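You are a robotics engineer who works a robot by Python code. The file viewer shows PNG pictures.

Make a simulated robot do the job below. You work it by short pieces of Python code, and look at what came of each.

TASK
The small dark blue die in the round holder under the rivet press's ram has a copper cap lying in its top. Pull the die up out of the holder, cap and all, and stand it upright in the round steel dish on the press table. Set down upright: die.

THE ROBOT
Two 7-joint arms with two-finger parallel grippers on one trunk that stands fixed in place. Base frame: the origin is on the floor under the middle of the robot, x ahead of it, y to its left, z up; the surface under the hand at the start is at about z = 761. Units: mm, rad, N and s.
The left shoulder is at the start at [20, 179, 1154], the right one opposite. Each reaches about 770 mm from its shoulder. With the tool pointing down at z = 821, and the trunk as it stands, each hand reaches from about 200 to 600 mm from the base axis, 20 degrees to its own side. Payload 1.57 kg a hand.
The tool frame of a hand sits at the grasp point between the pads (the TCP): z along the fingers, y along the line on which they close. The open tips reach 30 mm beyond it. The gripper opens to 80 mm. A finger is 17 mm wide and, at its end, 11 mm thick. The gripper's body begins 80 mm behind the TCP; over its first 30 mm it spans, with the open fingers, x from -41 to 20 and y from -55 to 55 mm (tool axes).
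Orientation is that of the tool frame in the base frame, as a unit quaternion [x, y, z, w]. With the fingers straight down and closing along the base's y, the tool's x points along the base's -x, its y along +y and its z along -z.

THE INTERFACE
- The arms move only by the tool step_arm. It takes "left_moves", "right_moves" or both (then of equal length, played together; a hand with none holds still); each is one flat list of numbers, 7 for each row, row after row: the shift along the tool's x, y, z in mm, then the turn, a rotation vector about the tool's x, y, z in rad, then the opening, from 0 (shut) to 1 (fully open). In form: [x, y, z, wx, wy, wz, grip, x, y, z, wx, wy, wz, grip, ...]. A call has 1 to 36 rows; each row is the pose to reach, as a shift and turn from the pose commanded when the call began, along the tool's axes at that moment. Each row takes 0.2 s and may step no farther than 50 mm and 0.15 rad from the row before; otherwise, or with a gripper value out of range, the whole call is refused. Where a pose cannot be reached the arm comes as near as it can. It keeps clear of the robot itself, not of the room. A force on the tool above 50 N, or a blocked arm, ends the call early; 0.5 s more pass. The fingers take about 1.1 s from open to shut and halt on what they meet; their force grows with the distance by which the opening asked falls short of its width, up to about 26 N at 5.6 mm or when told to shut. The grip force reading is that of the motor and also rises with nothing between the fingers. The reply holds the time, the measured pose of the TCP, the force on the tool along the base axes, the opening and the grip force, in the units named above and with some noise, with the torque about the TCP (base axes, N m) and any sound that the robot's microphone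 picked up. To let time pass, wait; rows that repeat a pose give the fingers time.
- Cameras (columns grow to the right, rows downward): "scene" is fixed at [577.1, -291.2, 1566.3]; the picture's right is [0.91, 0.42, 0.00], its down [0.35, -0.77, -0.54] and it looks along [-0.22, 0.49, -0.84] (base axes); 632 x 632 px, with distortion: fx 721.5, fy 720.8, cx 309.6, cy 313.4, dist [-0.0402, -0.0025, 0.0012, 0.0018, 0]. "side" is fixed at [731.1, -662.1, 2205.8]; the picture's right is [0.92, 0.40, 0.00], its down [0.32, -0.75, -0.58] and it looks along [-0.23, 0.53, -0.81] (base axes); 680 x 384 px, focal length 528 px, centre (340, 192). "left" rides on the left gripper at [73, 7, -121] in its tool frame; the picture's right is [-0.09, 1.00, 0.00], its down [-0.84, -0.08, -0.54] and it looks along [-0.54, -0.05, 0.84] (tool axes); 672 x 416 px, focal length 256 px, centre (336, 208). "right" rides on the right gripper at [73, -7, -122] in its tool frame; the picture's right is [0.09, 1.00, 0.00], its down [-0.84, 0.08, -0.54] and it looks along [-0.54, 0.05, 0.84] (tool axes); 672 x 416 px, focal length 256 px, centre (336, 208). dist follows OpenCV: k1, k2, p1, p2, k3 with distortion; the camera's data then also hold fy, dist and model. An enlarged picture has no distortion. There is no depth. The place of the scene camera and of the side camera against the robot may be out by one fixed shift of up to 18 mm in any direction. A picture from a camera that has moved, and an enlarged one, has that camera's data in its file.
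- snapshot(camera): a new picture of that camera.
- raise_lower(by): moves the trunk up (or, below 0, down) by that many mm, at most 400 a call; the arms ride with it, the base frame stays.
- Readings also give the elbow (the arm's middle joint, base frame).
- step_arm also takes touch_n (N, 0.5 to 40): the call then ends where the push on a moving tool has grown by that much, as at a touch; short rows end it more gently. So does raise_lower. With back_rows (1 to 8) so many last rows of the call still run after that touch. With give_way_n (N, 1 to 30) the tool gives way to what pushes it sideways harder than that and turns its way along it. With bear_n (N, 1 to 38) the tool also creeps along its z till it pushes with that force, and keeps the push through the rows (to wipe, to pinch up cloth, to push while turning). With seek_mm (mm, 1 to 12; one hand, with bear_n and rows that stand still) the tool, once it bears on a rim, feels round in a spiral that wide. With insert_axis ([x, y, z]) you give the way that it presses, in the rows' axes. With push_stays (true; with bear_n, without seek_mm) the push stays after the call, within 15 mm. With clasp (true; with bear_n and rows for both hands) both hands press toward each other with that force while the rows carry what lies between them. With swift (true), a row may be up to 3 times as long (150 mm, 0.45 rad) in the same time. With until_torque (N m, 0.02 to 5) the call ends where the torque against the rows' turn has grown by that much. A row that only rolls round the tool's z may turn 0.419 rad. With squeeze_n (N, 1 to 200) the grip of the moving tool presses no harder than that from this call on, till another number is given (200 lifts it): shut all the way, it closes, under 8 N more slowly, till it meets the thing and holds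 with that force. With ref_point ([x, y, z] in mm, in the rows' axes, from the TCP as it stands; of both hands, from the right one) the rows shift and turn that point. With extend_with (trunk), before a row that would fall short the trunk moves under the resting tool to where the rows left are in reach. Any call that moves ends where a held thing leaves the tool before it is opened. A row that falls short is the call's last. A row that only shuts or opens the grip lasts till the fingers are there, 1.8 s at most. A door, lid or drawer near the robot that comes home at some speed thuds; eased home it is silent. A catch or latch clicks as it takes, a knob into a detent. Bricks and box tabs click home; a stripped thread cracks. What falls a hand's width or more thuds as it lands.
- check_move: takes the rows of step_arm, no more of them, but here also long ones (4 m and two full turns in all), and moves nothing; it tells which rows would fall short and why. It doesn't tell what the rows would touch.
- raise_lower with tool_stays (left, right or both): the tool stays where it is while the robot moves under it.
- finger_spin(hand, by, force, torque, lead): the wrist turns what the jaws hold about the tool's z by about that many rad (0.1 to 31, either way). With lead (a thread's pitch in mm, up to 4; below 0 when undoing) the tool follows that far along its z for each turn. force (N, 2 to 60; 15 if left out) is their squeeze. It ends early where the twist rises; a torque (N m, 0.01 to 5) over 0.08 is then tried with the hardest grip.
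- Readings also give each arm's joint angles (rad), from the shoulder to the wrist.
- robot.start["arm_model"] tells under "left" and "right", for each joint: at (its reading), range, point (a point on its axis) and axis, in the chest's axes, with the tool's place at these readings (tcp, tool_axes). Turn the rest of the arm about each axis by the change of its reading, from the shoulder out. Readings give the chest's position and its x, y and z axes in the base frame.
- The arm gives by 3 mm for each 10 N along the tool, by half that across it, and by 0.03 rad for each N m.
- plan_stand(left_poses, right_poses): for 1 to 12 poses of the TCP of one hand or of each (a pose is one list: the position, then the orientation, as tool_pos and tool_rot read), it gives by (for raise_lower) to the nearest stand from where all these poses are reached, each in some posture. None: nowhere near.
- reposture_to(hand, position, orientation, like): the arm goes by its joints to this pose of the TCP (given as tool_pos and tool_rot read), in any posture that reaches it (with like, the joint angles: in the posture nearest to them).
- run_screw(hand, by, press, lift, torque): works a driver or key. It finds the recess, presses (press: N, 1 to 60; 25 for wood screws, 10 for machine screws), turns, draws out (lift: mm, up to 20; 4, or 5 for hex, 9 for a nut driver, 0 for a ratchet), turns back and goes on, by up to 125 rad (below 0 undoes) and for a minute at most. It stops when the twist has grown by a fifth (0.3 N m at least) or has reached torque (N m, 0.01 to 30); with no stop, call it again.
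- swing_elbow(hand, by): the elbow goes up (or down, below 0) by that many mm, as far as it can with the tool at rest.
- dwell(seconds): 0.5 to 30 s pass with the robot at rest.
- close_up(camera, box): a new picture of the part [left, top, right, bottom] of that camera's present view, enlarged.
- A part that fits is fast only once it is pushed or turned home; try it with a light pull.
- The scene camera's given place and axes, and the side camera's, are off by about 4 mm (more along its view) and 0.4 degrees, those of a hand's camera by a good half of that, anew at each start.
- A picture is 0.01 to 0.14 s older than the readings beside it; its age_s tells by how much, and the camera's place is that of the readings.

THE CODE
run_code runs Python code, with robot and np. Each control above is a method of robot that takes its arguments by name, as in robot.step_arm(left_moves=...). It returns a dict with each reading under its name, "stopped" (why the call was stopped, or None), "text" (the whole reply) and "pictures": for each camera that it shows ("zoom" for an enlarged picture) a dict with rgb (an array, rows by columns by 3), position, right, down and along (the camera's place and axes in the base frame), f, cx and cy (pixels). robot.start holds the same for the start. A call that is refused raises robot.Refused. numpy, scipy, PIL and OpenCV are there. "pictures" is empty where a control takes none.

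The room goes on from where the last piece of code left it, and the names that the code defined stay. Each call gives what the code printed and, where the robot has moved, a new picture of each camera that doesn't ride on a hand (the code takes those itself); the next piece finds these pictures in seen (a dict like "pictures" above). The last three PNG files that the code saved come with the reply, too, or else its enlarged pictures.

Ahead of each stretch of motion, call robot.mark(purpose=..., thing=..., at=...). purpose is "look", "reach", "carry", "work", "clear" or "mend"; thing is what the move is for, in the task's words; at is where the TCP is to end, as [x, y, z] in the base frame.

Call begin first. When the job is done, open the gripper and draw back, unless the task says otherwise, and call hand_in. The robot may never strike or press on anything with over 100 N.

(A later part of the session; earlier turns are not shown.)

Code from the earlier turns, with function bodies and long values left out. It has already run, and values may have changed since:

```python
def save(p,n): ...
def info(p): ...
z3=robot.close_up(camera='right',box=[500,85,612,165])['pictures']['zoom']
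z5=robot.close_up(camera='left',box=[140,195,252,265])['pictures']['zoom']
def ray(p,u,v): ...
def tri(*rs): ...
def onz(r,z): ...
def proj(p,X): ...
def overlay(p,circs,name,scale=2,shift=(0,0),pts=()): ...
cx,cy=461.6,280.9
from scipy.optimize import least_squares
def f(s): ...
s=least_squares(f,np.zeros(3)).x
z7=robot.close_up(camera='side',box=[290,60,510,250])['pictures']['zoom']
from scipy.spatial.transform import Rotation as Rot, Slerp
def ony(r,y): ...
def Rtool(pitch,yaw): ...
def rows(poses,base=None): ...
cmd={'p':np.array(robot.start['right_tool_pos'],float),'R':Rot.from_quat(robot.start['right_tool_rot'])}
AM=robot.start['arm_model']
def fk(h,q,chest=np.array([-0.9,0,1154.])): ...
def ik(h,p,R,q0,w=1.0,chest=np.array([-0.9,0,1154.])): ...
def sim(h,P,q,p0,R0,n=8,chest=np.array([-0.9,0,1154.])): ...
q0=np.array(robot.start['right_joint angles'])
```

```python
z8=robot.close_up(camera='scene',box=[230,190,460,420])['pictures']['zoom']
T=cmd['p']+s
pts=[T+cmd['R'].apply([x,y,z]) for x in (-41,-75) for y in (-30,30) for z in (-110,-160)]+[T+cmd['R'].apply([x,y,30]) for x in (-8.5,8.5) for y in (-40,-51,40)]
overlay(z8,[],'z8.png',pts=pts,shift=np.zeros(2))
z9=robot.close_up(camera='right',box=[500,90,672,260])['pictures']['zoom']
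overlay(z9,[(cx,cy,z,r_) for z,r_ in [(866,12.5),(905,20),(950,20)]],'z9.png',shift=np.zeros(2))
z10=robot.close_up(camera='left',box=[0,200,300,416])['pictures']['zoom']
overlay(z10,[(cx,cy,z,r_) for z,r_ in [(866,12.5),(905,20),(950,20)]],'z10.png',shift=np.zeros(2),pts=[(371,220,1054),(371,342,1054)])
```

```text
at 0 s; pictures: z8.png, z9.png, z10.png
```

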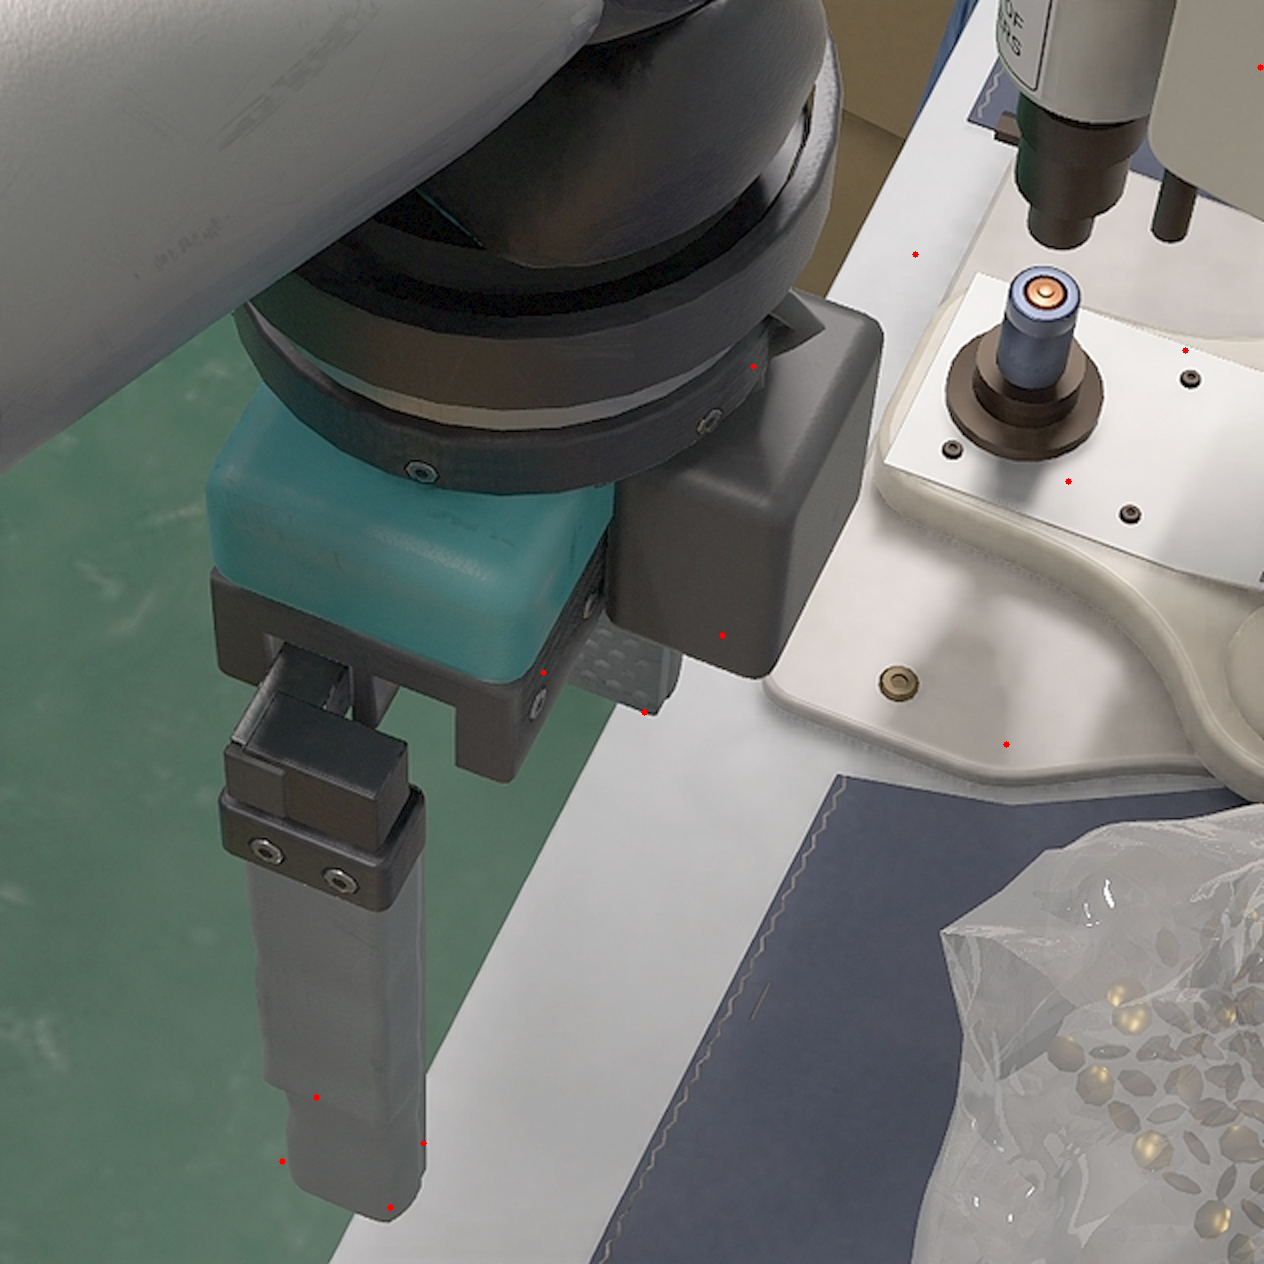

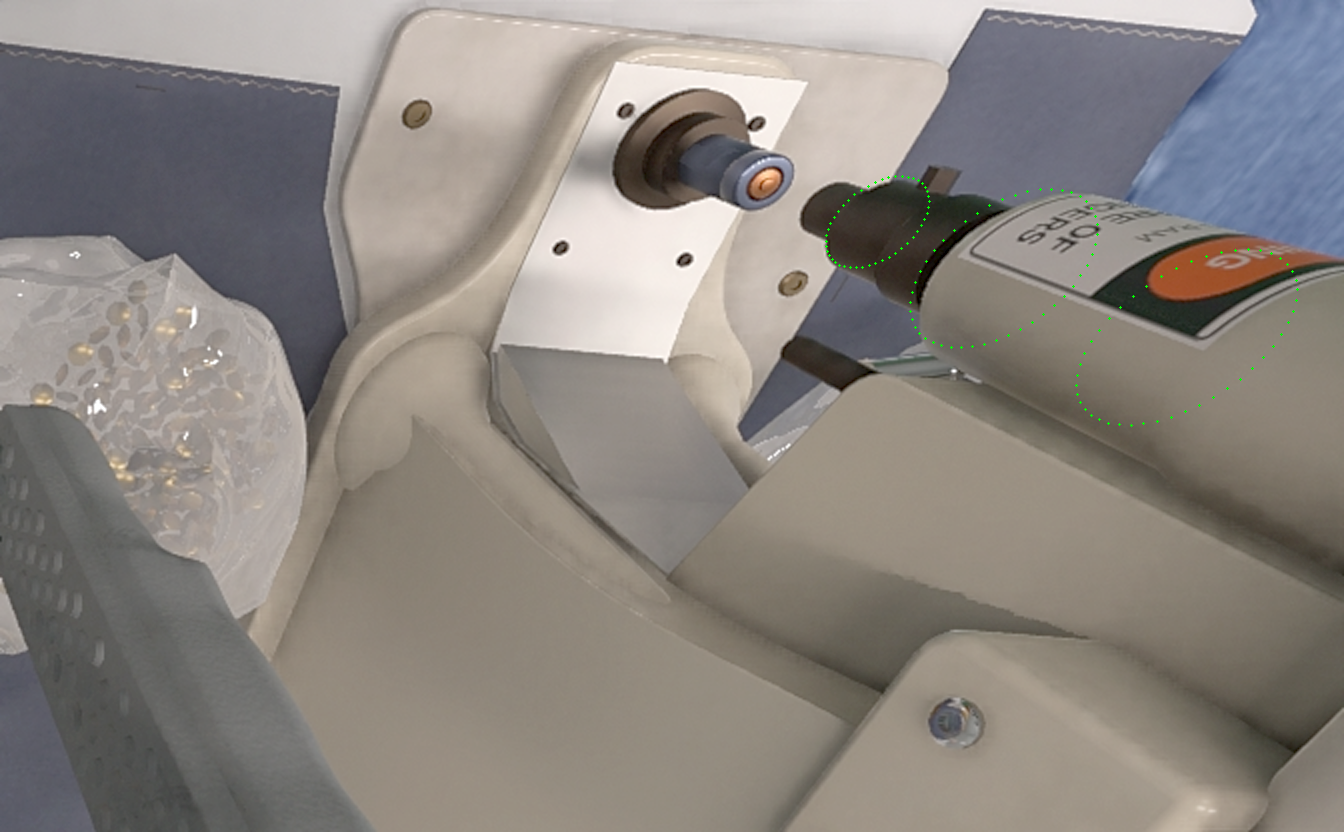

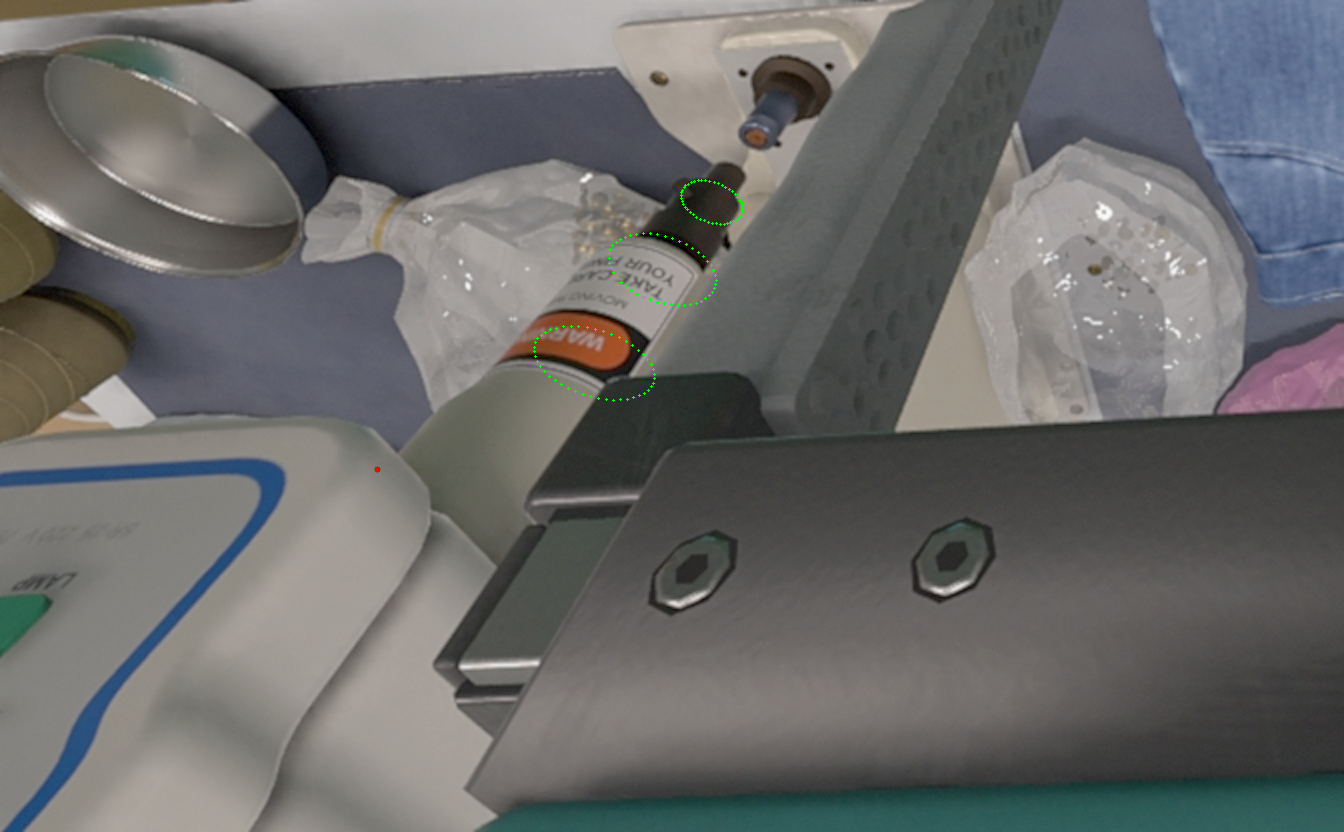

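```python
def ss(t): return t*t*(3-2*t)
def line(p,R,g,n,base=None,ease=ss):
    b=base or cmd
    sl=Slerp([0,1],Rot.concatenate([b['R'],R]))
    return [(b['p']+(np.array(p)-b['p'])*ease(t),sl(ease(t)),b['g']+(g-b['g'])*ease(t)) for t in np.linspace(0,1,n+1)[1:]]
def go(P,**kw):
    global last
    last=robot.step_arm(right_moves=rows(P),**kw)
    if last['stopped'] is None:
        cmd.update(p=np.array(P[-1][0],float),R=P[-1][1],g=P[-1][2])
    else:
        cmd.update(p=np.array(last['right_tool_pos'],float),R=Rot.from_quat(last['right_tool_rot']),g=P[-1][2])
    print('\n'.join(l for l in last['text'].split('\n') if not l.startswith('left_')))
    return last
cmd['g']=1.0
R1=Rtool(40,45)
Gp=np.array([461.6,280.9,814])-R1.apply([0,0,20])
Dp=np.array([474,-61,792])-R1.apply([0,0,20])
P=line(Gp-R1.apply([0,0,50]),R1,0.5,16)
ck=robot.check_move(right_moves=rows(P+[(Gp,R1,.5),(Gp+[0,0,20],R1,0),(Gp+[-25,-60,22],R1,0),(Dp+[0,0,60],R1,0),(Dp,R1,0),(Dp+[0,0,40]-R1.apply([0,0,80]),R1,.5)]))['text'];print(ck)
if 'every row' in ck:
    robot.mark(purpose='reach',thing='small dark blue die',at=Gp.tolist())
    go(P)
    r2=robot.snapshot(camera='right')['pictures']['right'];save(r2,'r2.png')
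    u,v=proj(r2,[cx,cy,818]);print(u,v)
    za=robot.close_up(camera='right',box=[int(u-90),int(v-56),int(u+90),int(v+56)])['pictures']['zoom']
    C=[(cx,cy,822.5,8.5),(cx,cy,797,8.5),(cx,cy,797,13),(cx,cy,785,19.5),(cx,cy,849.5,7.5)]
    overlay(za,C,'za.png',shift=np.zeros(2))
```

```text
every row is in reach
t: 3.9
right_tool_pos: [425.1, 244.6, 861.0]
right_tool_rot: [-0.349, 0.836, 0.163, 0.39]
right_ft_force: [-0.3, 0.8, 0.0]
right_wrist_torque: [-0.06, -0.01, 0.0]
right_width: 39.1
right_finger_force: 0.0
right_joint angles: [1.276, -0.072, -1.798, 1.473, -2.681, 0.86, -1.918]
right_elbow: [293.3, -132.4, 1062.1]
right joints allow a turn about the tool's z of: [5.411, -2.094]
trunk travel left (down, up): [-207.0, 363.0]
chest position: [-0.9, -0.0, 1154.0]
chest axes: [[1.0, 0.0, 0.0], [0.0, 1.0, 0.0], [0.0, 0.0, 1.0]]
334.15009964303437 154.91866744256942
at 4 s; pictures: scene, side, r2.png, za.png
```

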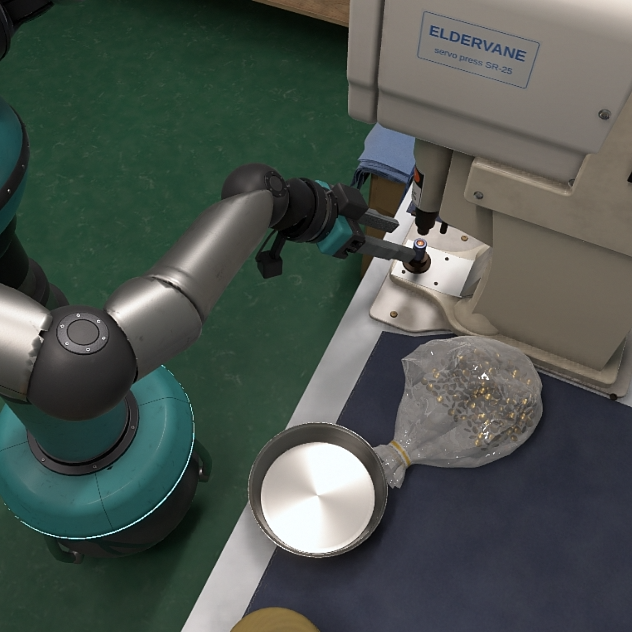

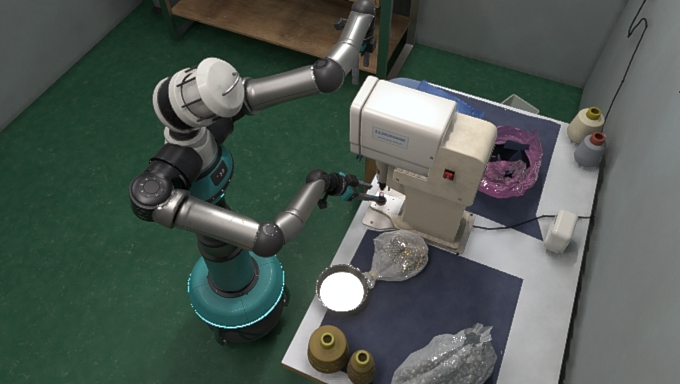

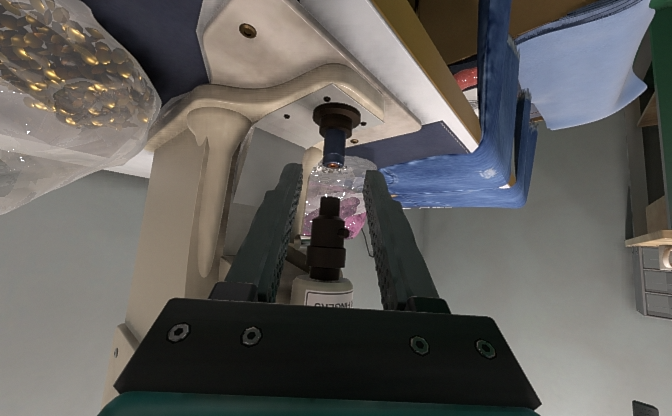

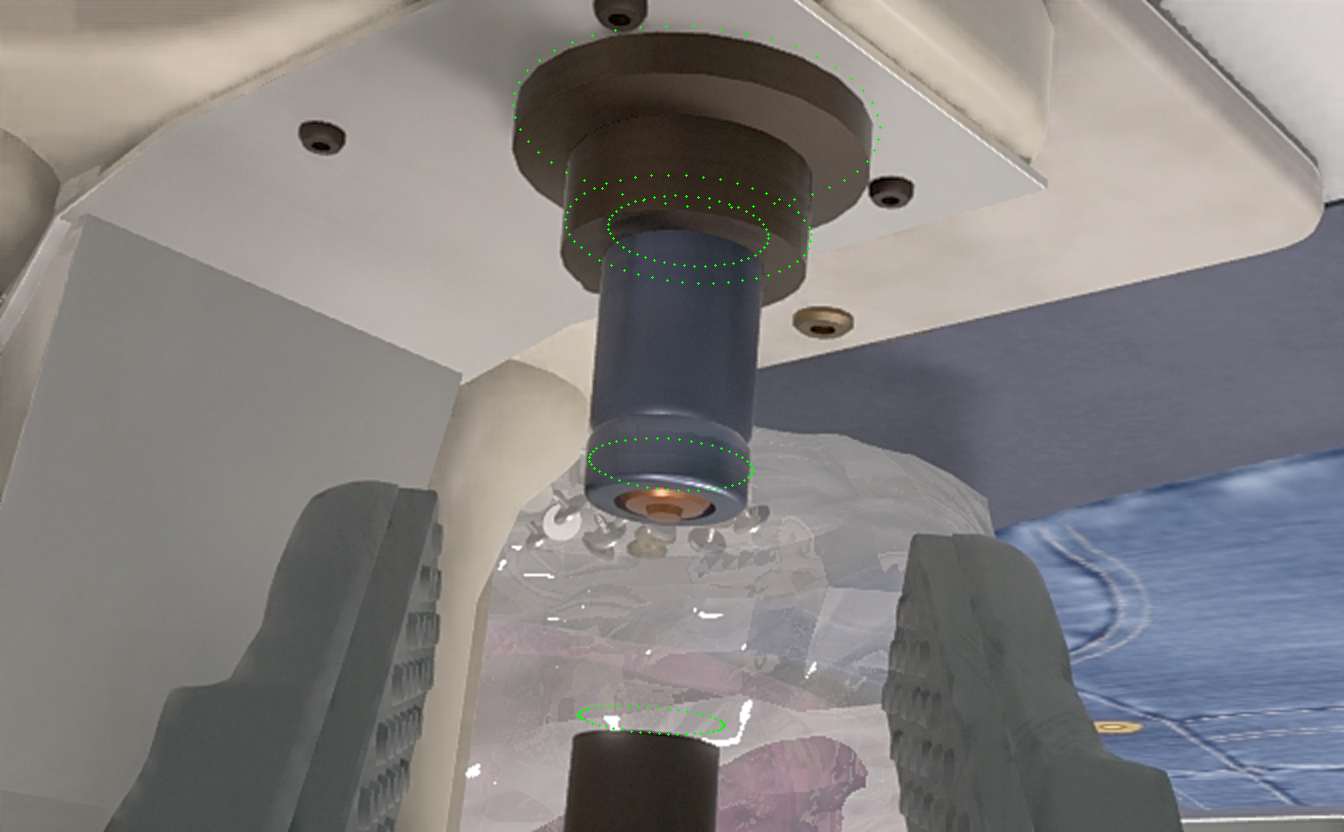

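```python
print(R1.as_quat())
def meas(n=6):
    ps=[];qs=[];fs=[]
    for i in range(n):
        r_=robot.snapshot(camera='right')
        ps.append(r_['right_tool_pos']);qs.append(r_['right_tool_rot']);fs.append(r_['right_ft_force'])
    return np.mean(ps,0),Rot.from_quat(qs).mean(),np.mean(fs,0),np.std(ps,0)
try:
    pm,Rm,fm,sd=meas();print(pm,Rm.as_quat(),fm,sd,(Rm*R1.inv()).as_rotvec())
except Exception as e:
    print('err',e);pm=np.array(last['right_tool_pos']);Rm=Rot.from_quat(last['right_tool_rot'])
for y in (-19.6,19.6):
    print(proj(za,pm+Rm.apply([8.5,y,30]))*2, proj(za,pm+Rm.apply([-8.5,y,30]))*2)
print(tri(ray(za,332,251.5),ray(z3,324,221)),tri(ray(za,332,251.5),ray(z5,337,241)),tri(ray(za,332,251.5),ray(z3,324,221),ray(z5,337,241)))
print('screws',tri(ray(za,310,9),ray(z3,177,144)),tri(ray(za,445,99),ray(z3,317,158)),tri(ray(za,161,72),ray(z3,108,290)))
zb=robot.close_up(camera='left',box=[120,185,252,275])['pictures']['zoom']
tips=[pm+Rm.apply([x,y,30]) for x in (-8.5,8.5) for y in (-30.6,-19.6,19.6,30.6)]
overlay(zb,C,'zb.png',shift=np.zeros(2),pts=tips)
zc=robot.close_up(camera='scene',box=[350,190,455,295])['pictures']['zoom']
overlay(zc,[(x+s[0],y+s[1],z+s[2],r_) for x,y,z,r_ in C],'zc.png',shift=np.zeros(2),pts=[t+s for t in tips])
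```

```text
[-0.34682897  0.83731921  0.16172901  0.39044836]
err 'right_tool_pos'
[454.81914037 466.82771906] [449.63920032 644.02840173]
[911.21404273 506.83086299] [881.8932902  679.90196846]
(array([461.9, 280. , 826.4]), [0.7, 0.7]) (array([460.7, 281.1, 825.5]), [1.6, 1.6]) (array([461.5, 280.9, 825.1]), [1.5, 1.0, 2.0])
screws (array([451.9, 258. , 786.4]), [0.9, 0.9]) (array([451.8, 301.8, 786.8]), [0.8, 0.8]) (array([497.1, 258.1, 786.3]), [0.9, 0.9])
at 4 s; pictures: zb.png, zc.png
```

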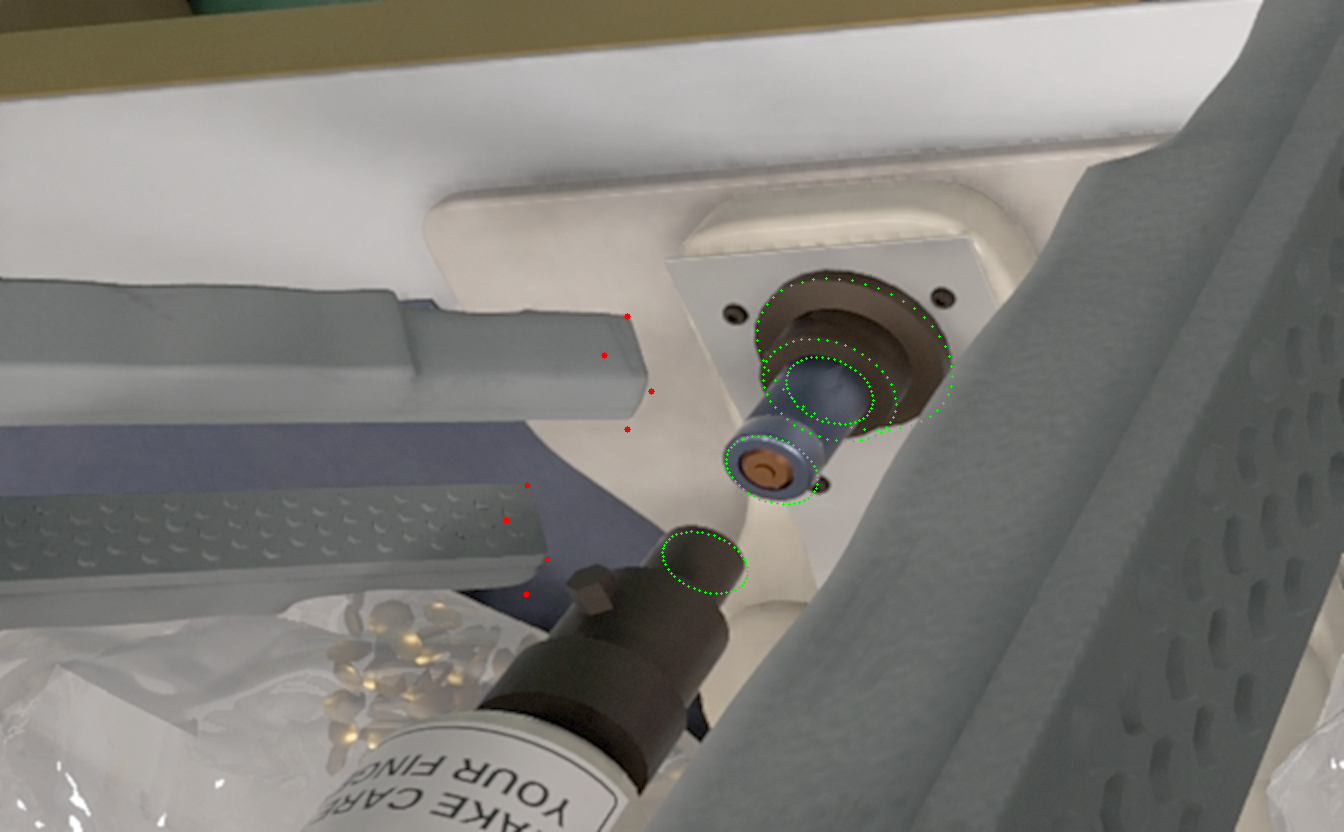

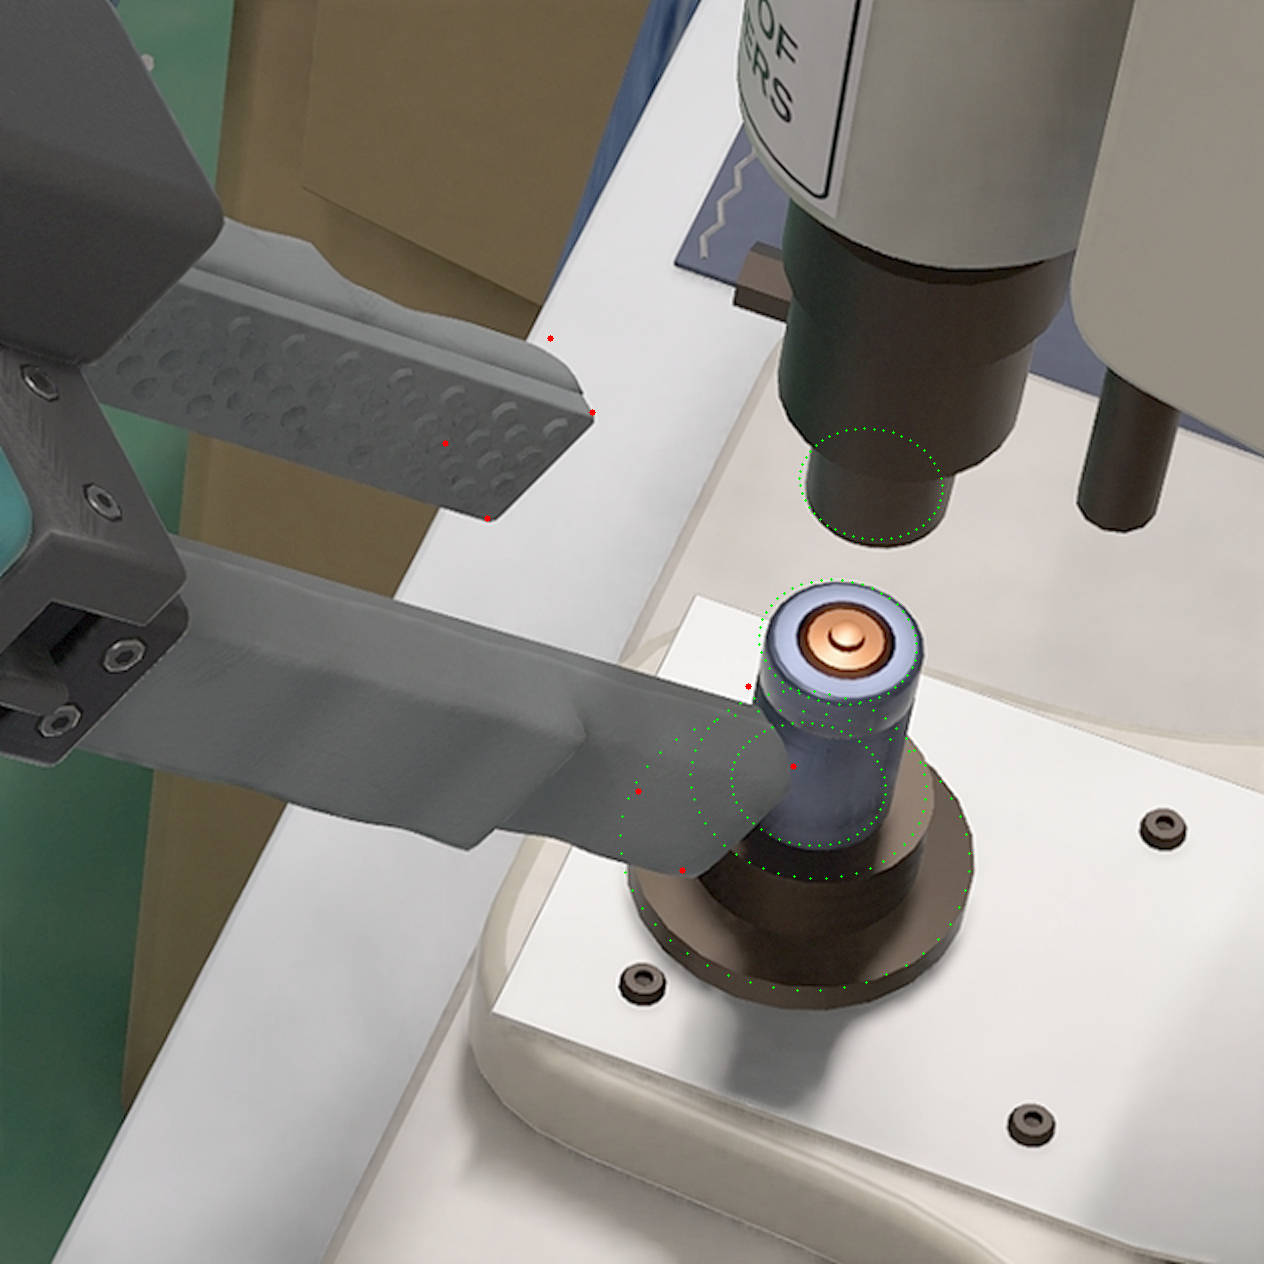

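```python
cmd['p']=pm.copy(); cmd['R']=Rm
die=np.array([461.4,281.1,815.0])
Gp=die-R1.apply([0,0,20])
go(line(Gp,R1,0.42,7))
def look(name,Cc,zc_=818):
    pm=np.array(last['right_tool_pos']);Rm=Rot.from_quat(last['right_tool_rot']);w=last['right_width']/2
    tips=[pm+Rm.apply([x,y,30]) for x in (-8.5,8.5) for y in (-w,w)]
    a=robot.close_up(camera='right',box=[216,105,456,253])['pictures']['zoom']
    overlay(a,Cc,name+'r.png',shift=np.zeros(2),pts=tips)
    b=robot.close_up(camera='left',box=[120,185,252,275])['pictures']['zoom']
    overlay(b,[],name+'l.png',shift=np.zeros(2),scale=1)
    c=robot.close_up(camera='scene',box=[360,195,465,300])['pictures']['zoom']
    overlay(c,[],name+'s.png',shift=np.zeros(2),scale=1)
    return a,b,c
a,b,c=look('g',[(die[0],die[1],823.8,8.5)])
```

```text
t: 5.7
right_tool_pos: [450.2, 269.7, 827.7]
right_tool_rot: [-0.346, 0.838, 0.16, 0.39]
right_ft_force: [-0.7, -0.3, -0.1]
right_wrist_torque: [0.0, 0.01, 0.02]
right_width: 32.8
right_finger_force: 0.0
right_joint angles: [1.211, -0.204, -1.829, 1.166, -2.66, 0.709, -1.979]
right_elbow: [280.3, -91.7, 1051.3]
right joints allow a turn about the tool's z of: [5.411, -1.745]
trunk travel left (down, up): [-207.0, 363.0]
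chest position: [-0.9, -0.0, 1154.0]
chest axes: [[1.0, 0.0, 0.0], [0.0, 1.0, 0.0], [0.0, 0.0, 1.0]]
at 6 s; pictures: scene, side, gr.png, gl.png, gs.png
```

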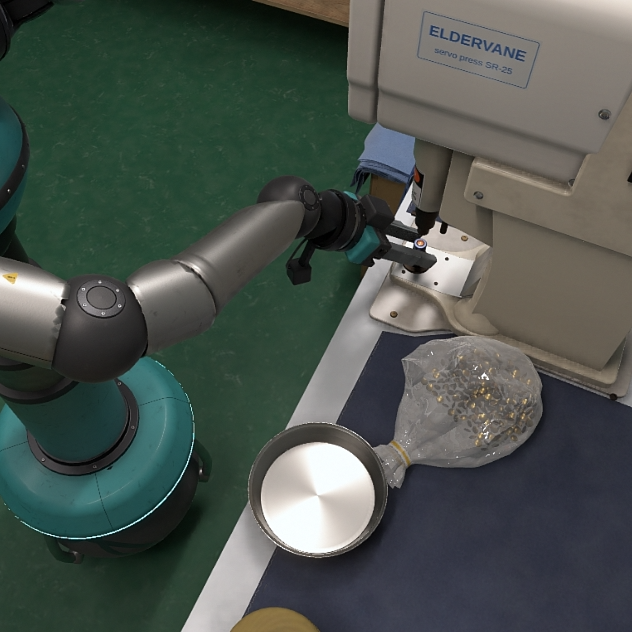

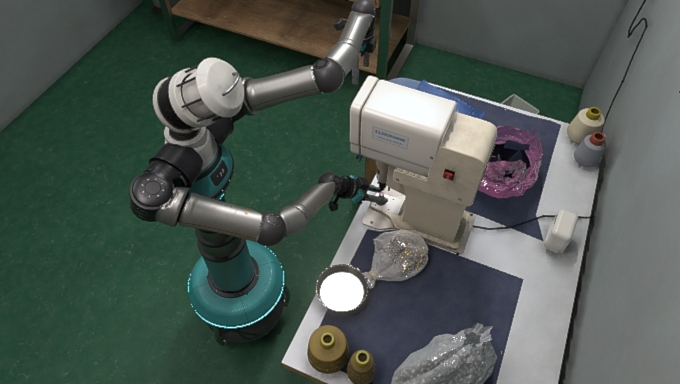

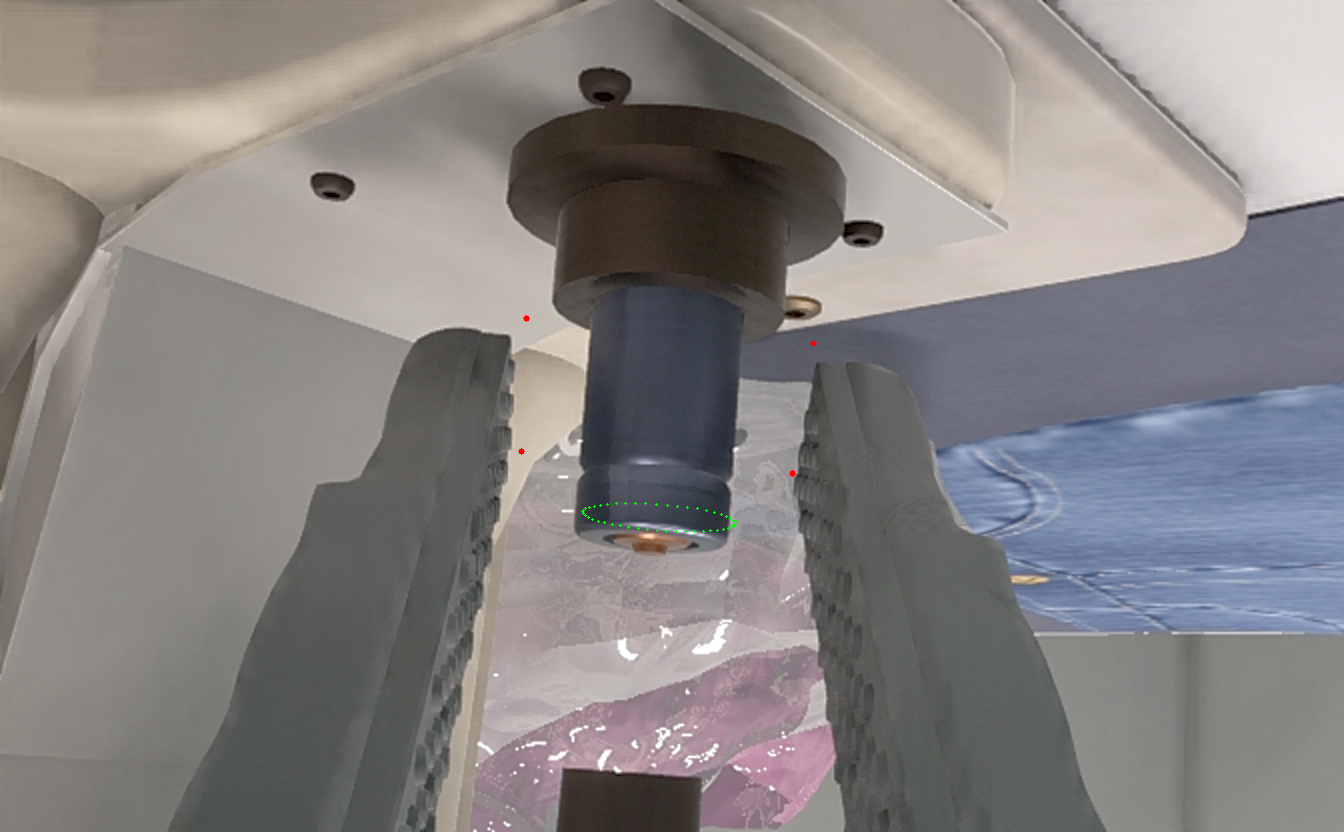

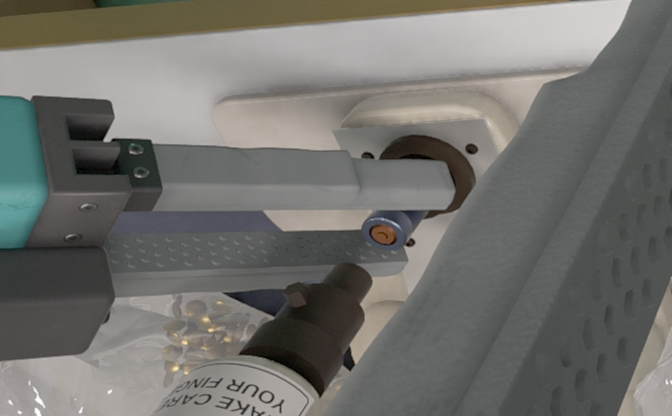

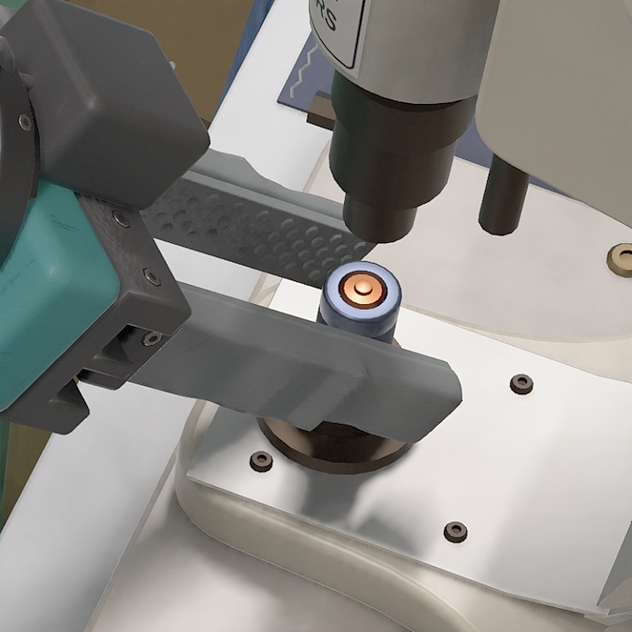

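```python
go([(cmd['p'],cmd['R'],g) for g in (0.3,0.2,0.0)])
a,b,c=look('g',[])
```

```text
t: 7.5
right_tool_pos: [450.2, 269.6, 827.7]
right_tool_rot: [-0.345, 0.838, 0.161, 0.391]
right_ft_force: [0.1, -1.2, 0.3]
right_mean force: [-0.09, 0.09, 0.03]
right_wrist_torque: [-0.01, 0.0, 0.02]
right_width: 16.3
right_finger_force: 23.9
right_joint angles: [1.211, -0.204, -1.829, 1.166, -2.66, 0.709, -1.977]
right_elbow: [280.3, -91.7, 1051.3]
right joints allow a turn about the tool's z of: [5.411, -1.745]
trunk travel left (down, up): [-207.0, 363.0]
chest position: [-0.9, -0.0, 1154.0]
chest axes: [[1.0, 0.0, 0.0], [0.0, 1.0, 0.0], [0.0, 0.0, 1.0]]
at 8 s; pictures: scene, side, gr.png, gl.png, gs.png
```

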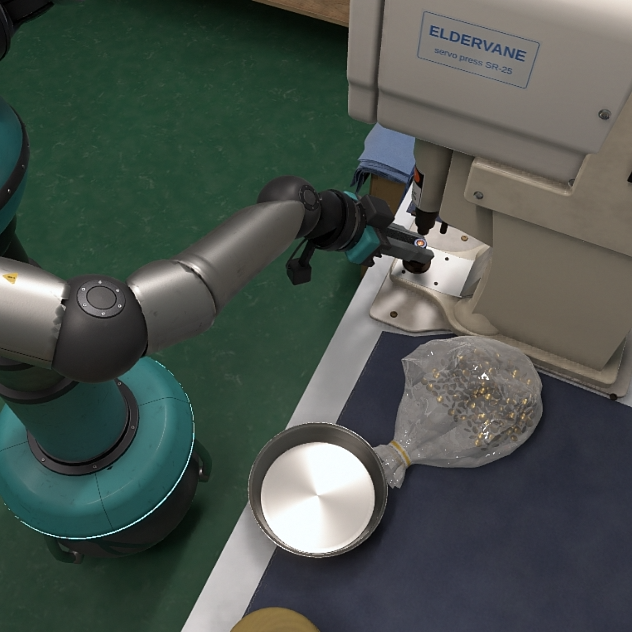

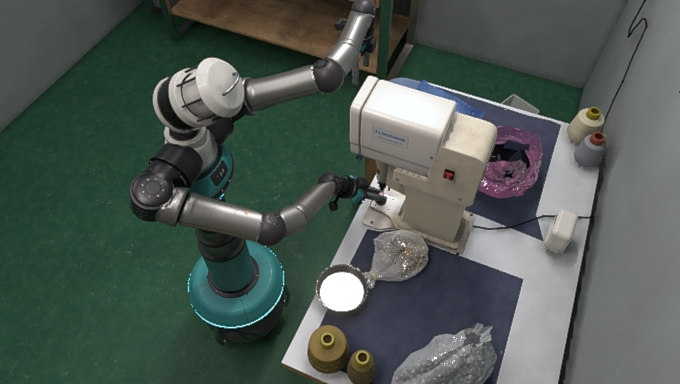

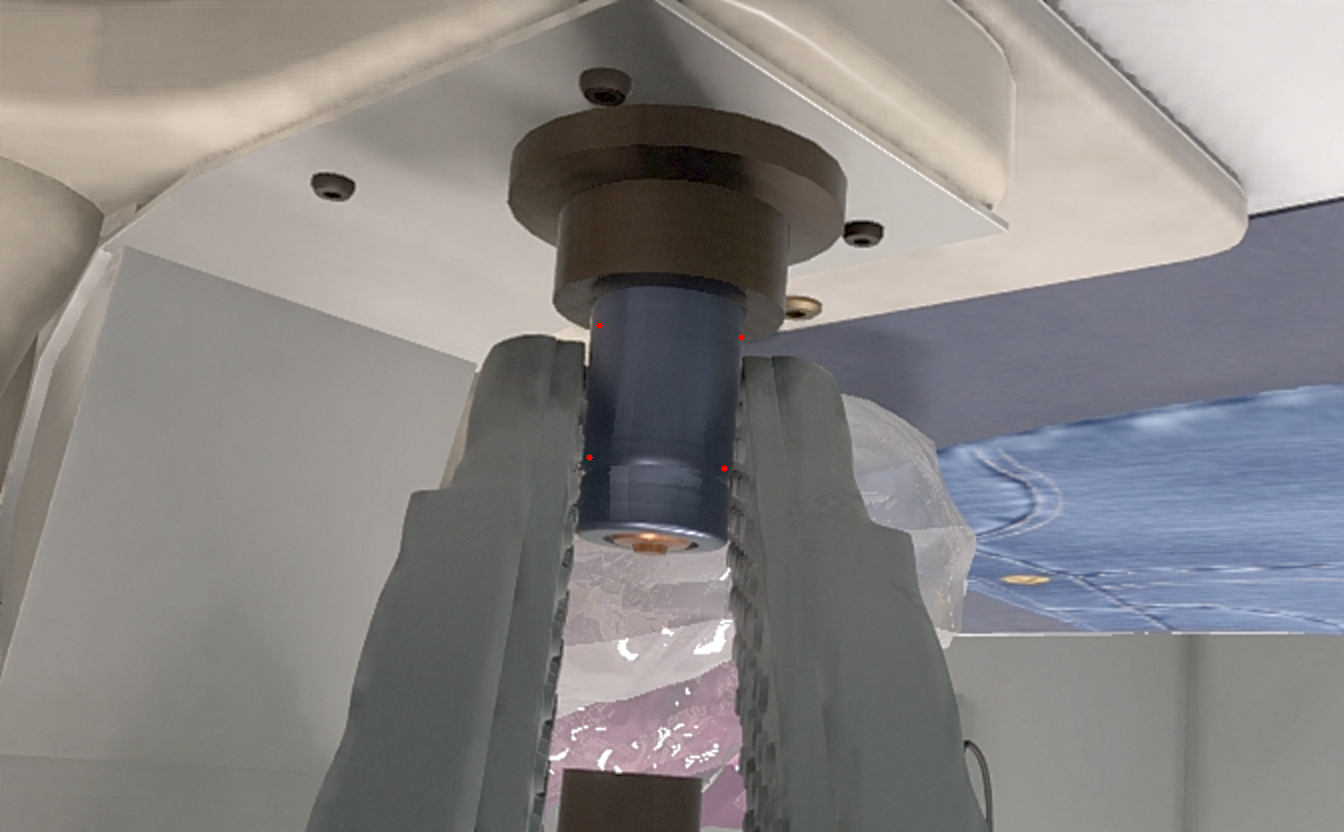

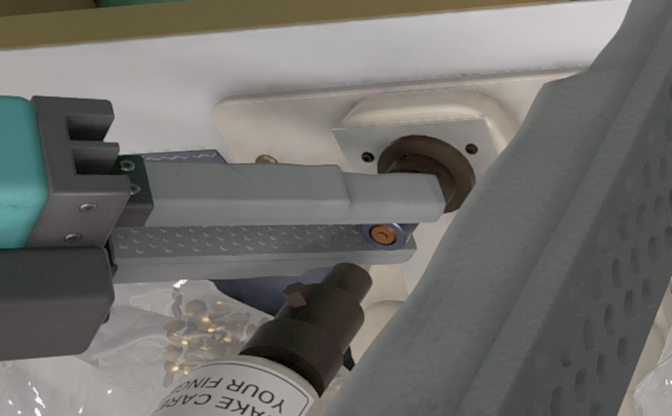

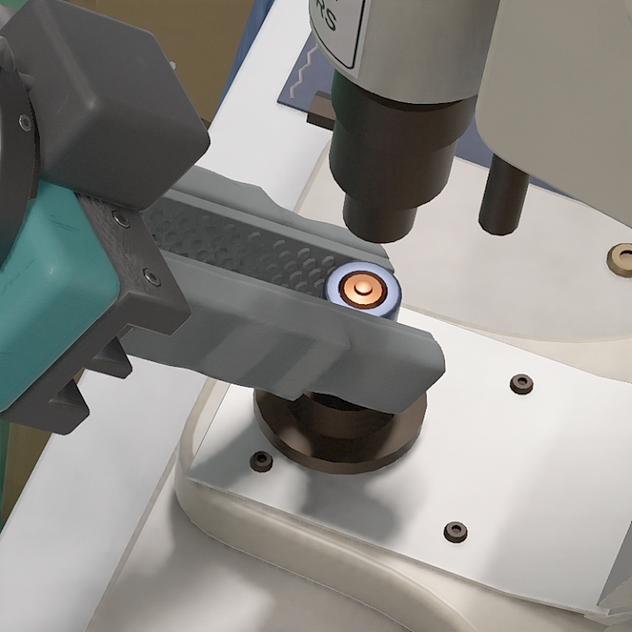

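```python
grip_pose=(np.array(last['right_tool_pos']),Rot.from_quat(last['right_tool_rot']));a0=a
tgt=cmd['p']+[0,0,17]
robot.mark(purpose='work',thing='small dark blue die, pulled up out of the holder',at=tgt.tolist())
go(line(tgt,cmd['R'],0.0,12))
a,b,c=look('g',[])
```

```text
t: 10.0
right_tool_pos: [449.4, 270.2, 844.1]
right_tool_rot: [-0.345, 0.838, 0.161, 0.391]
right_ft_force: [-1.5, 0.4, -0.7]
right_wrist_torque: [-0.02, 0.01, 0.02]
right_width: 16.3
right_finger_force: 24.6
right_joint angles: [1.248, -0.19, -1.817, 1.213, -2.628, 0.74, -1.983]
right_elbow: [283.4, -95.7, 1058.1]
right joints allow a turn about the tool's z of: [5.585, -1.745]
trunk travel left (down, up): [-207.0, 363.0]
chest position: [-0.9, -0.0, 1154.0]
chest axes: [[1.0, 0.0, 0.0], [0.0, 1.0, 0.0], [0.0, 0.0, 1.0]]
at 10 s; pictures: scene, side, gr.png, gl.png, gs.png
```

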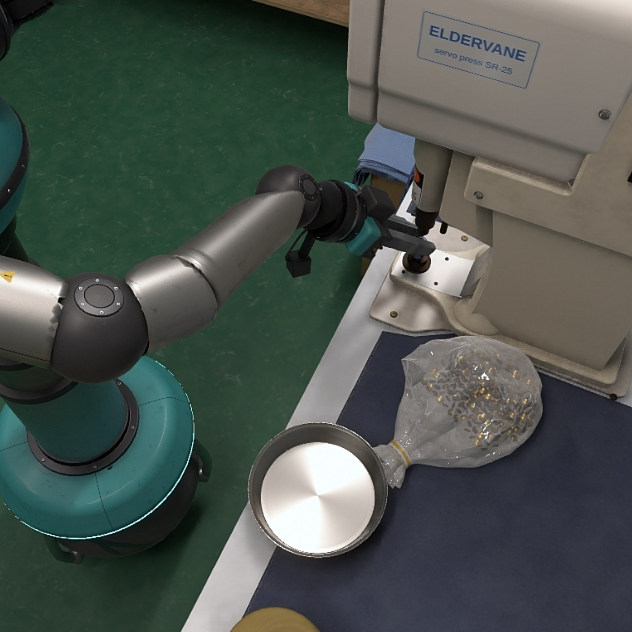

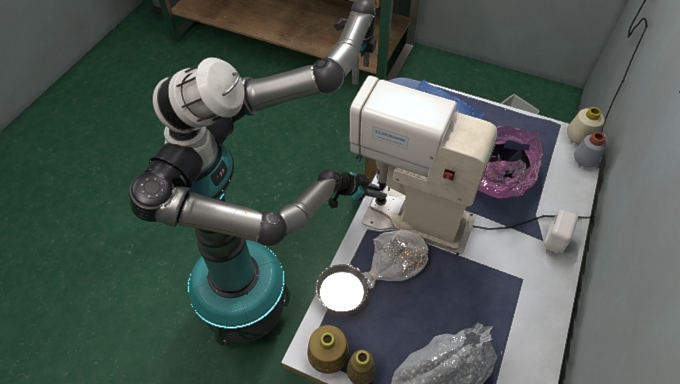

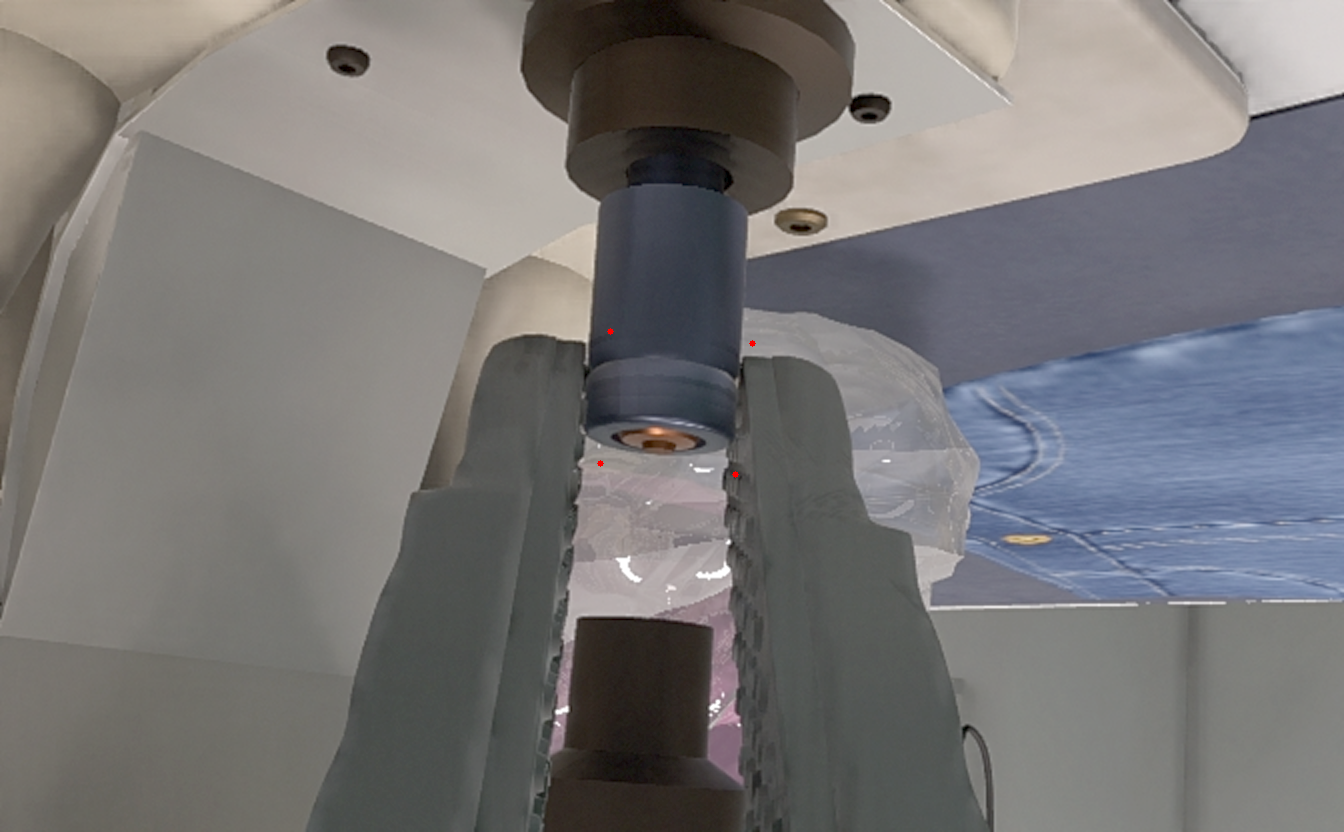

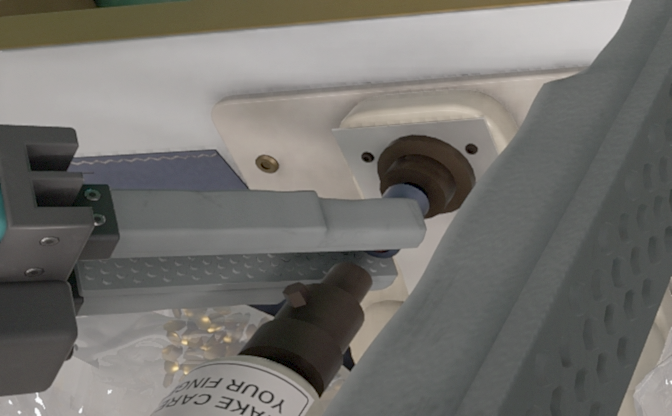

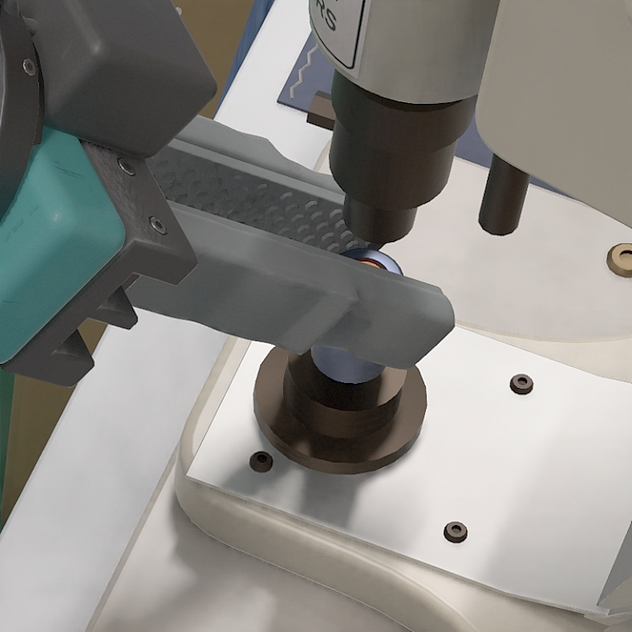

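```python
last=robot.dwell(seconds=0.5);print('\n'.join(l for l in last['text'].split('\n') if not l.startswith('left_')))
a1=a
d=robot.close_up(camera='right',box=[266,105,406,192])['pictures']['zoom'];overlay(d,[],'d.png',shift=np.zeros(2));print(info(d),info(a0),info(a1))
e=robot.close_up(camera='side',box=[352,172,412,217])['pictures']['zoom'];overlay(e,[],'e.png',shift=np.zeros(2))
```

```text
t: 10.5
right_tool_pos: [449.3, 269.7, 844.3]
right_tool_rot: [-0.345, 0.838, 0.161, 0.391]
right_ft_force: [-0.1, 0.6, 0.6]
right_mean force: [-0.22, 0.1, -1.05]
right_wrist_torque: [0.0, 0.03, 0.0]
right_width: 16.3
right_finger_force: 24.4
right_joint angles: [1.25, -0.19, -1.815, 1.216, -2.627, 0.742, -1.984]
right_elbow: [282.4, -95.6, 1057.8]
trunk travel left (down, up): [-207.0, 363.0]
chest position: [-0.9, -0.0, 1154.0]
chest axes: [[1.0, 0.0, 0.0], [0.0, 1.0, 0.0], [0.0, 0.0, 1.0]]
{'position': array([354.2, 166.9, 866.5]), 'right': array([-0.7434,  0.665 , -0.0703]), 'down': array([0.035 , 0.1438, 0.989 ]), 'along': array([ 0.6679,  0.7328, -0.1302]), 'f': 1224.4, 'cx': 336.0, 'cy': 492.5, 'age_s': 0.054} {'position': array([354.1, 166.4, 850.8]), 'right': array([-0.743 ,  0.6655, -0.071 ]), 'down': array([0.0332, 0.1426, 0.9892]), 'along': array([ 0.6686,  0.7326, -0.128 ]), 'f': 717.0, 'cx': 336.0, 'cy': 289.2, 'age_s': 0.037} {'position': array([354.3, 166.1, 866.9]), 'right': array([-0.7431,  0.6654, -0.071 ]), 'down': array([0.0345, 0.144 , 0.989 ]), 'along': array([ 0.6683,  0.7325, -0.13  ]), 'f': 717.0, 'cx': 336.0, 'cy': 289.2, 'age_s': 0.043}
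at 11 s; pictures: scene, side, d.png, e.png
```

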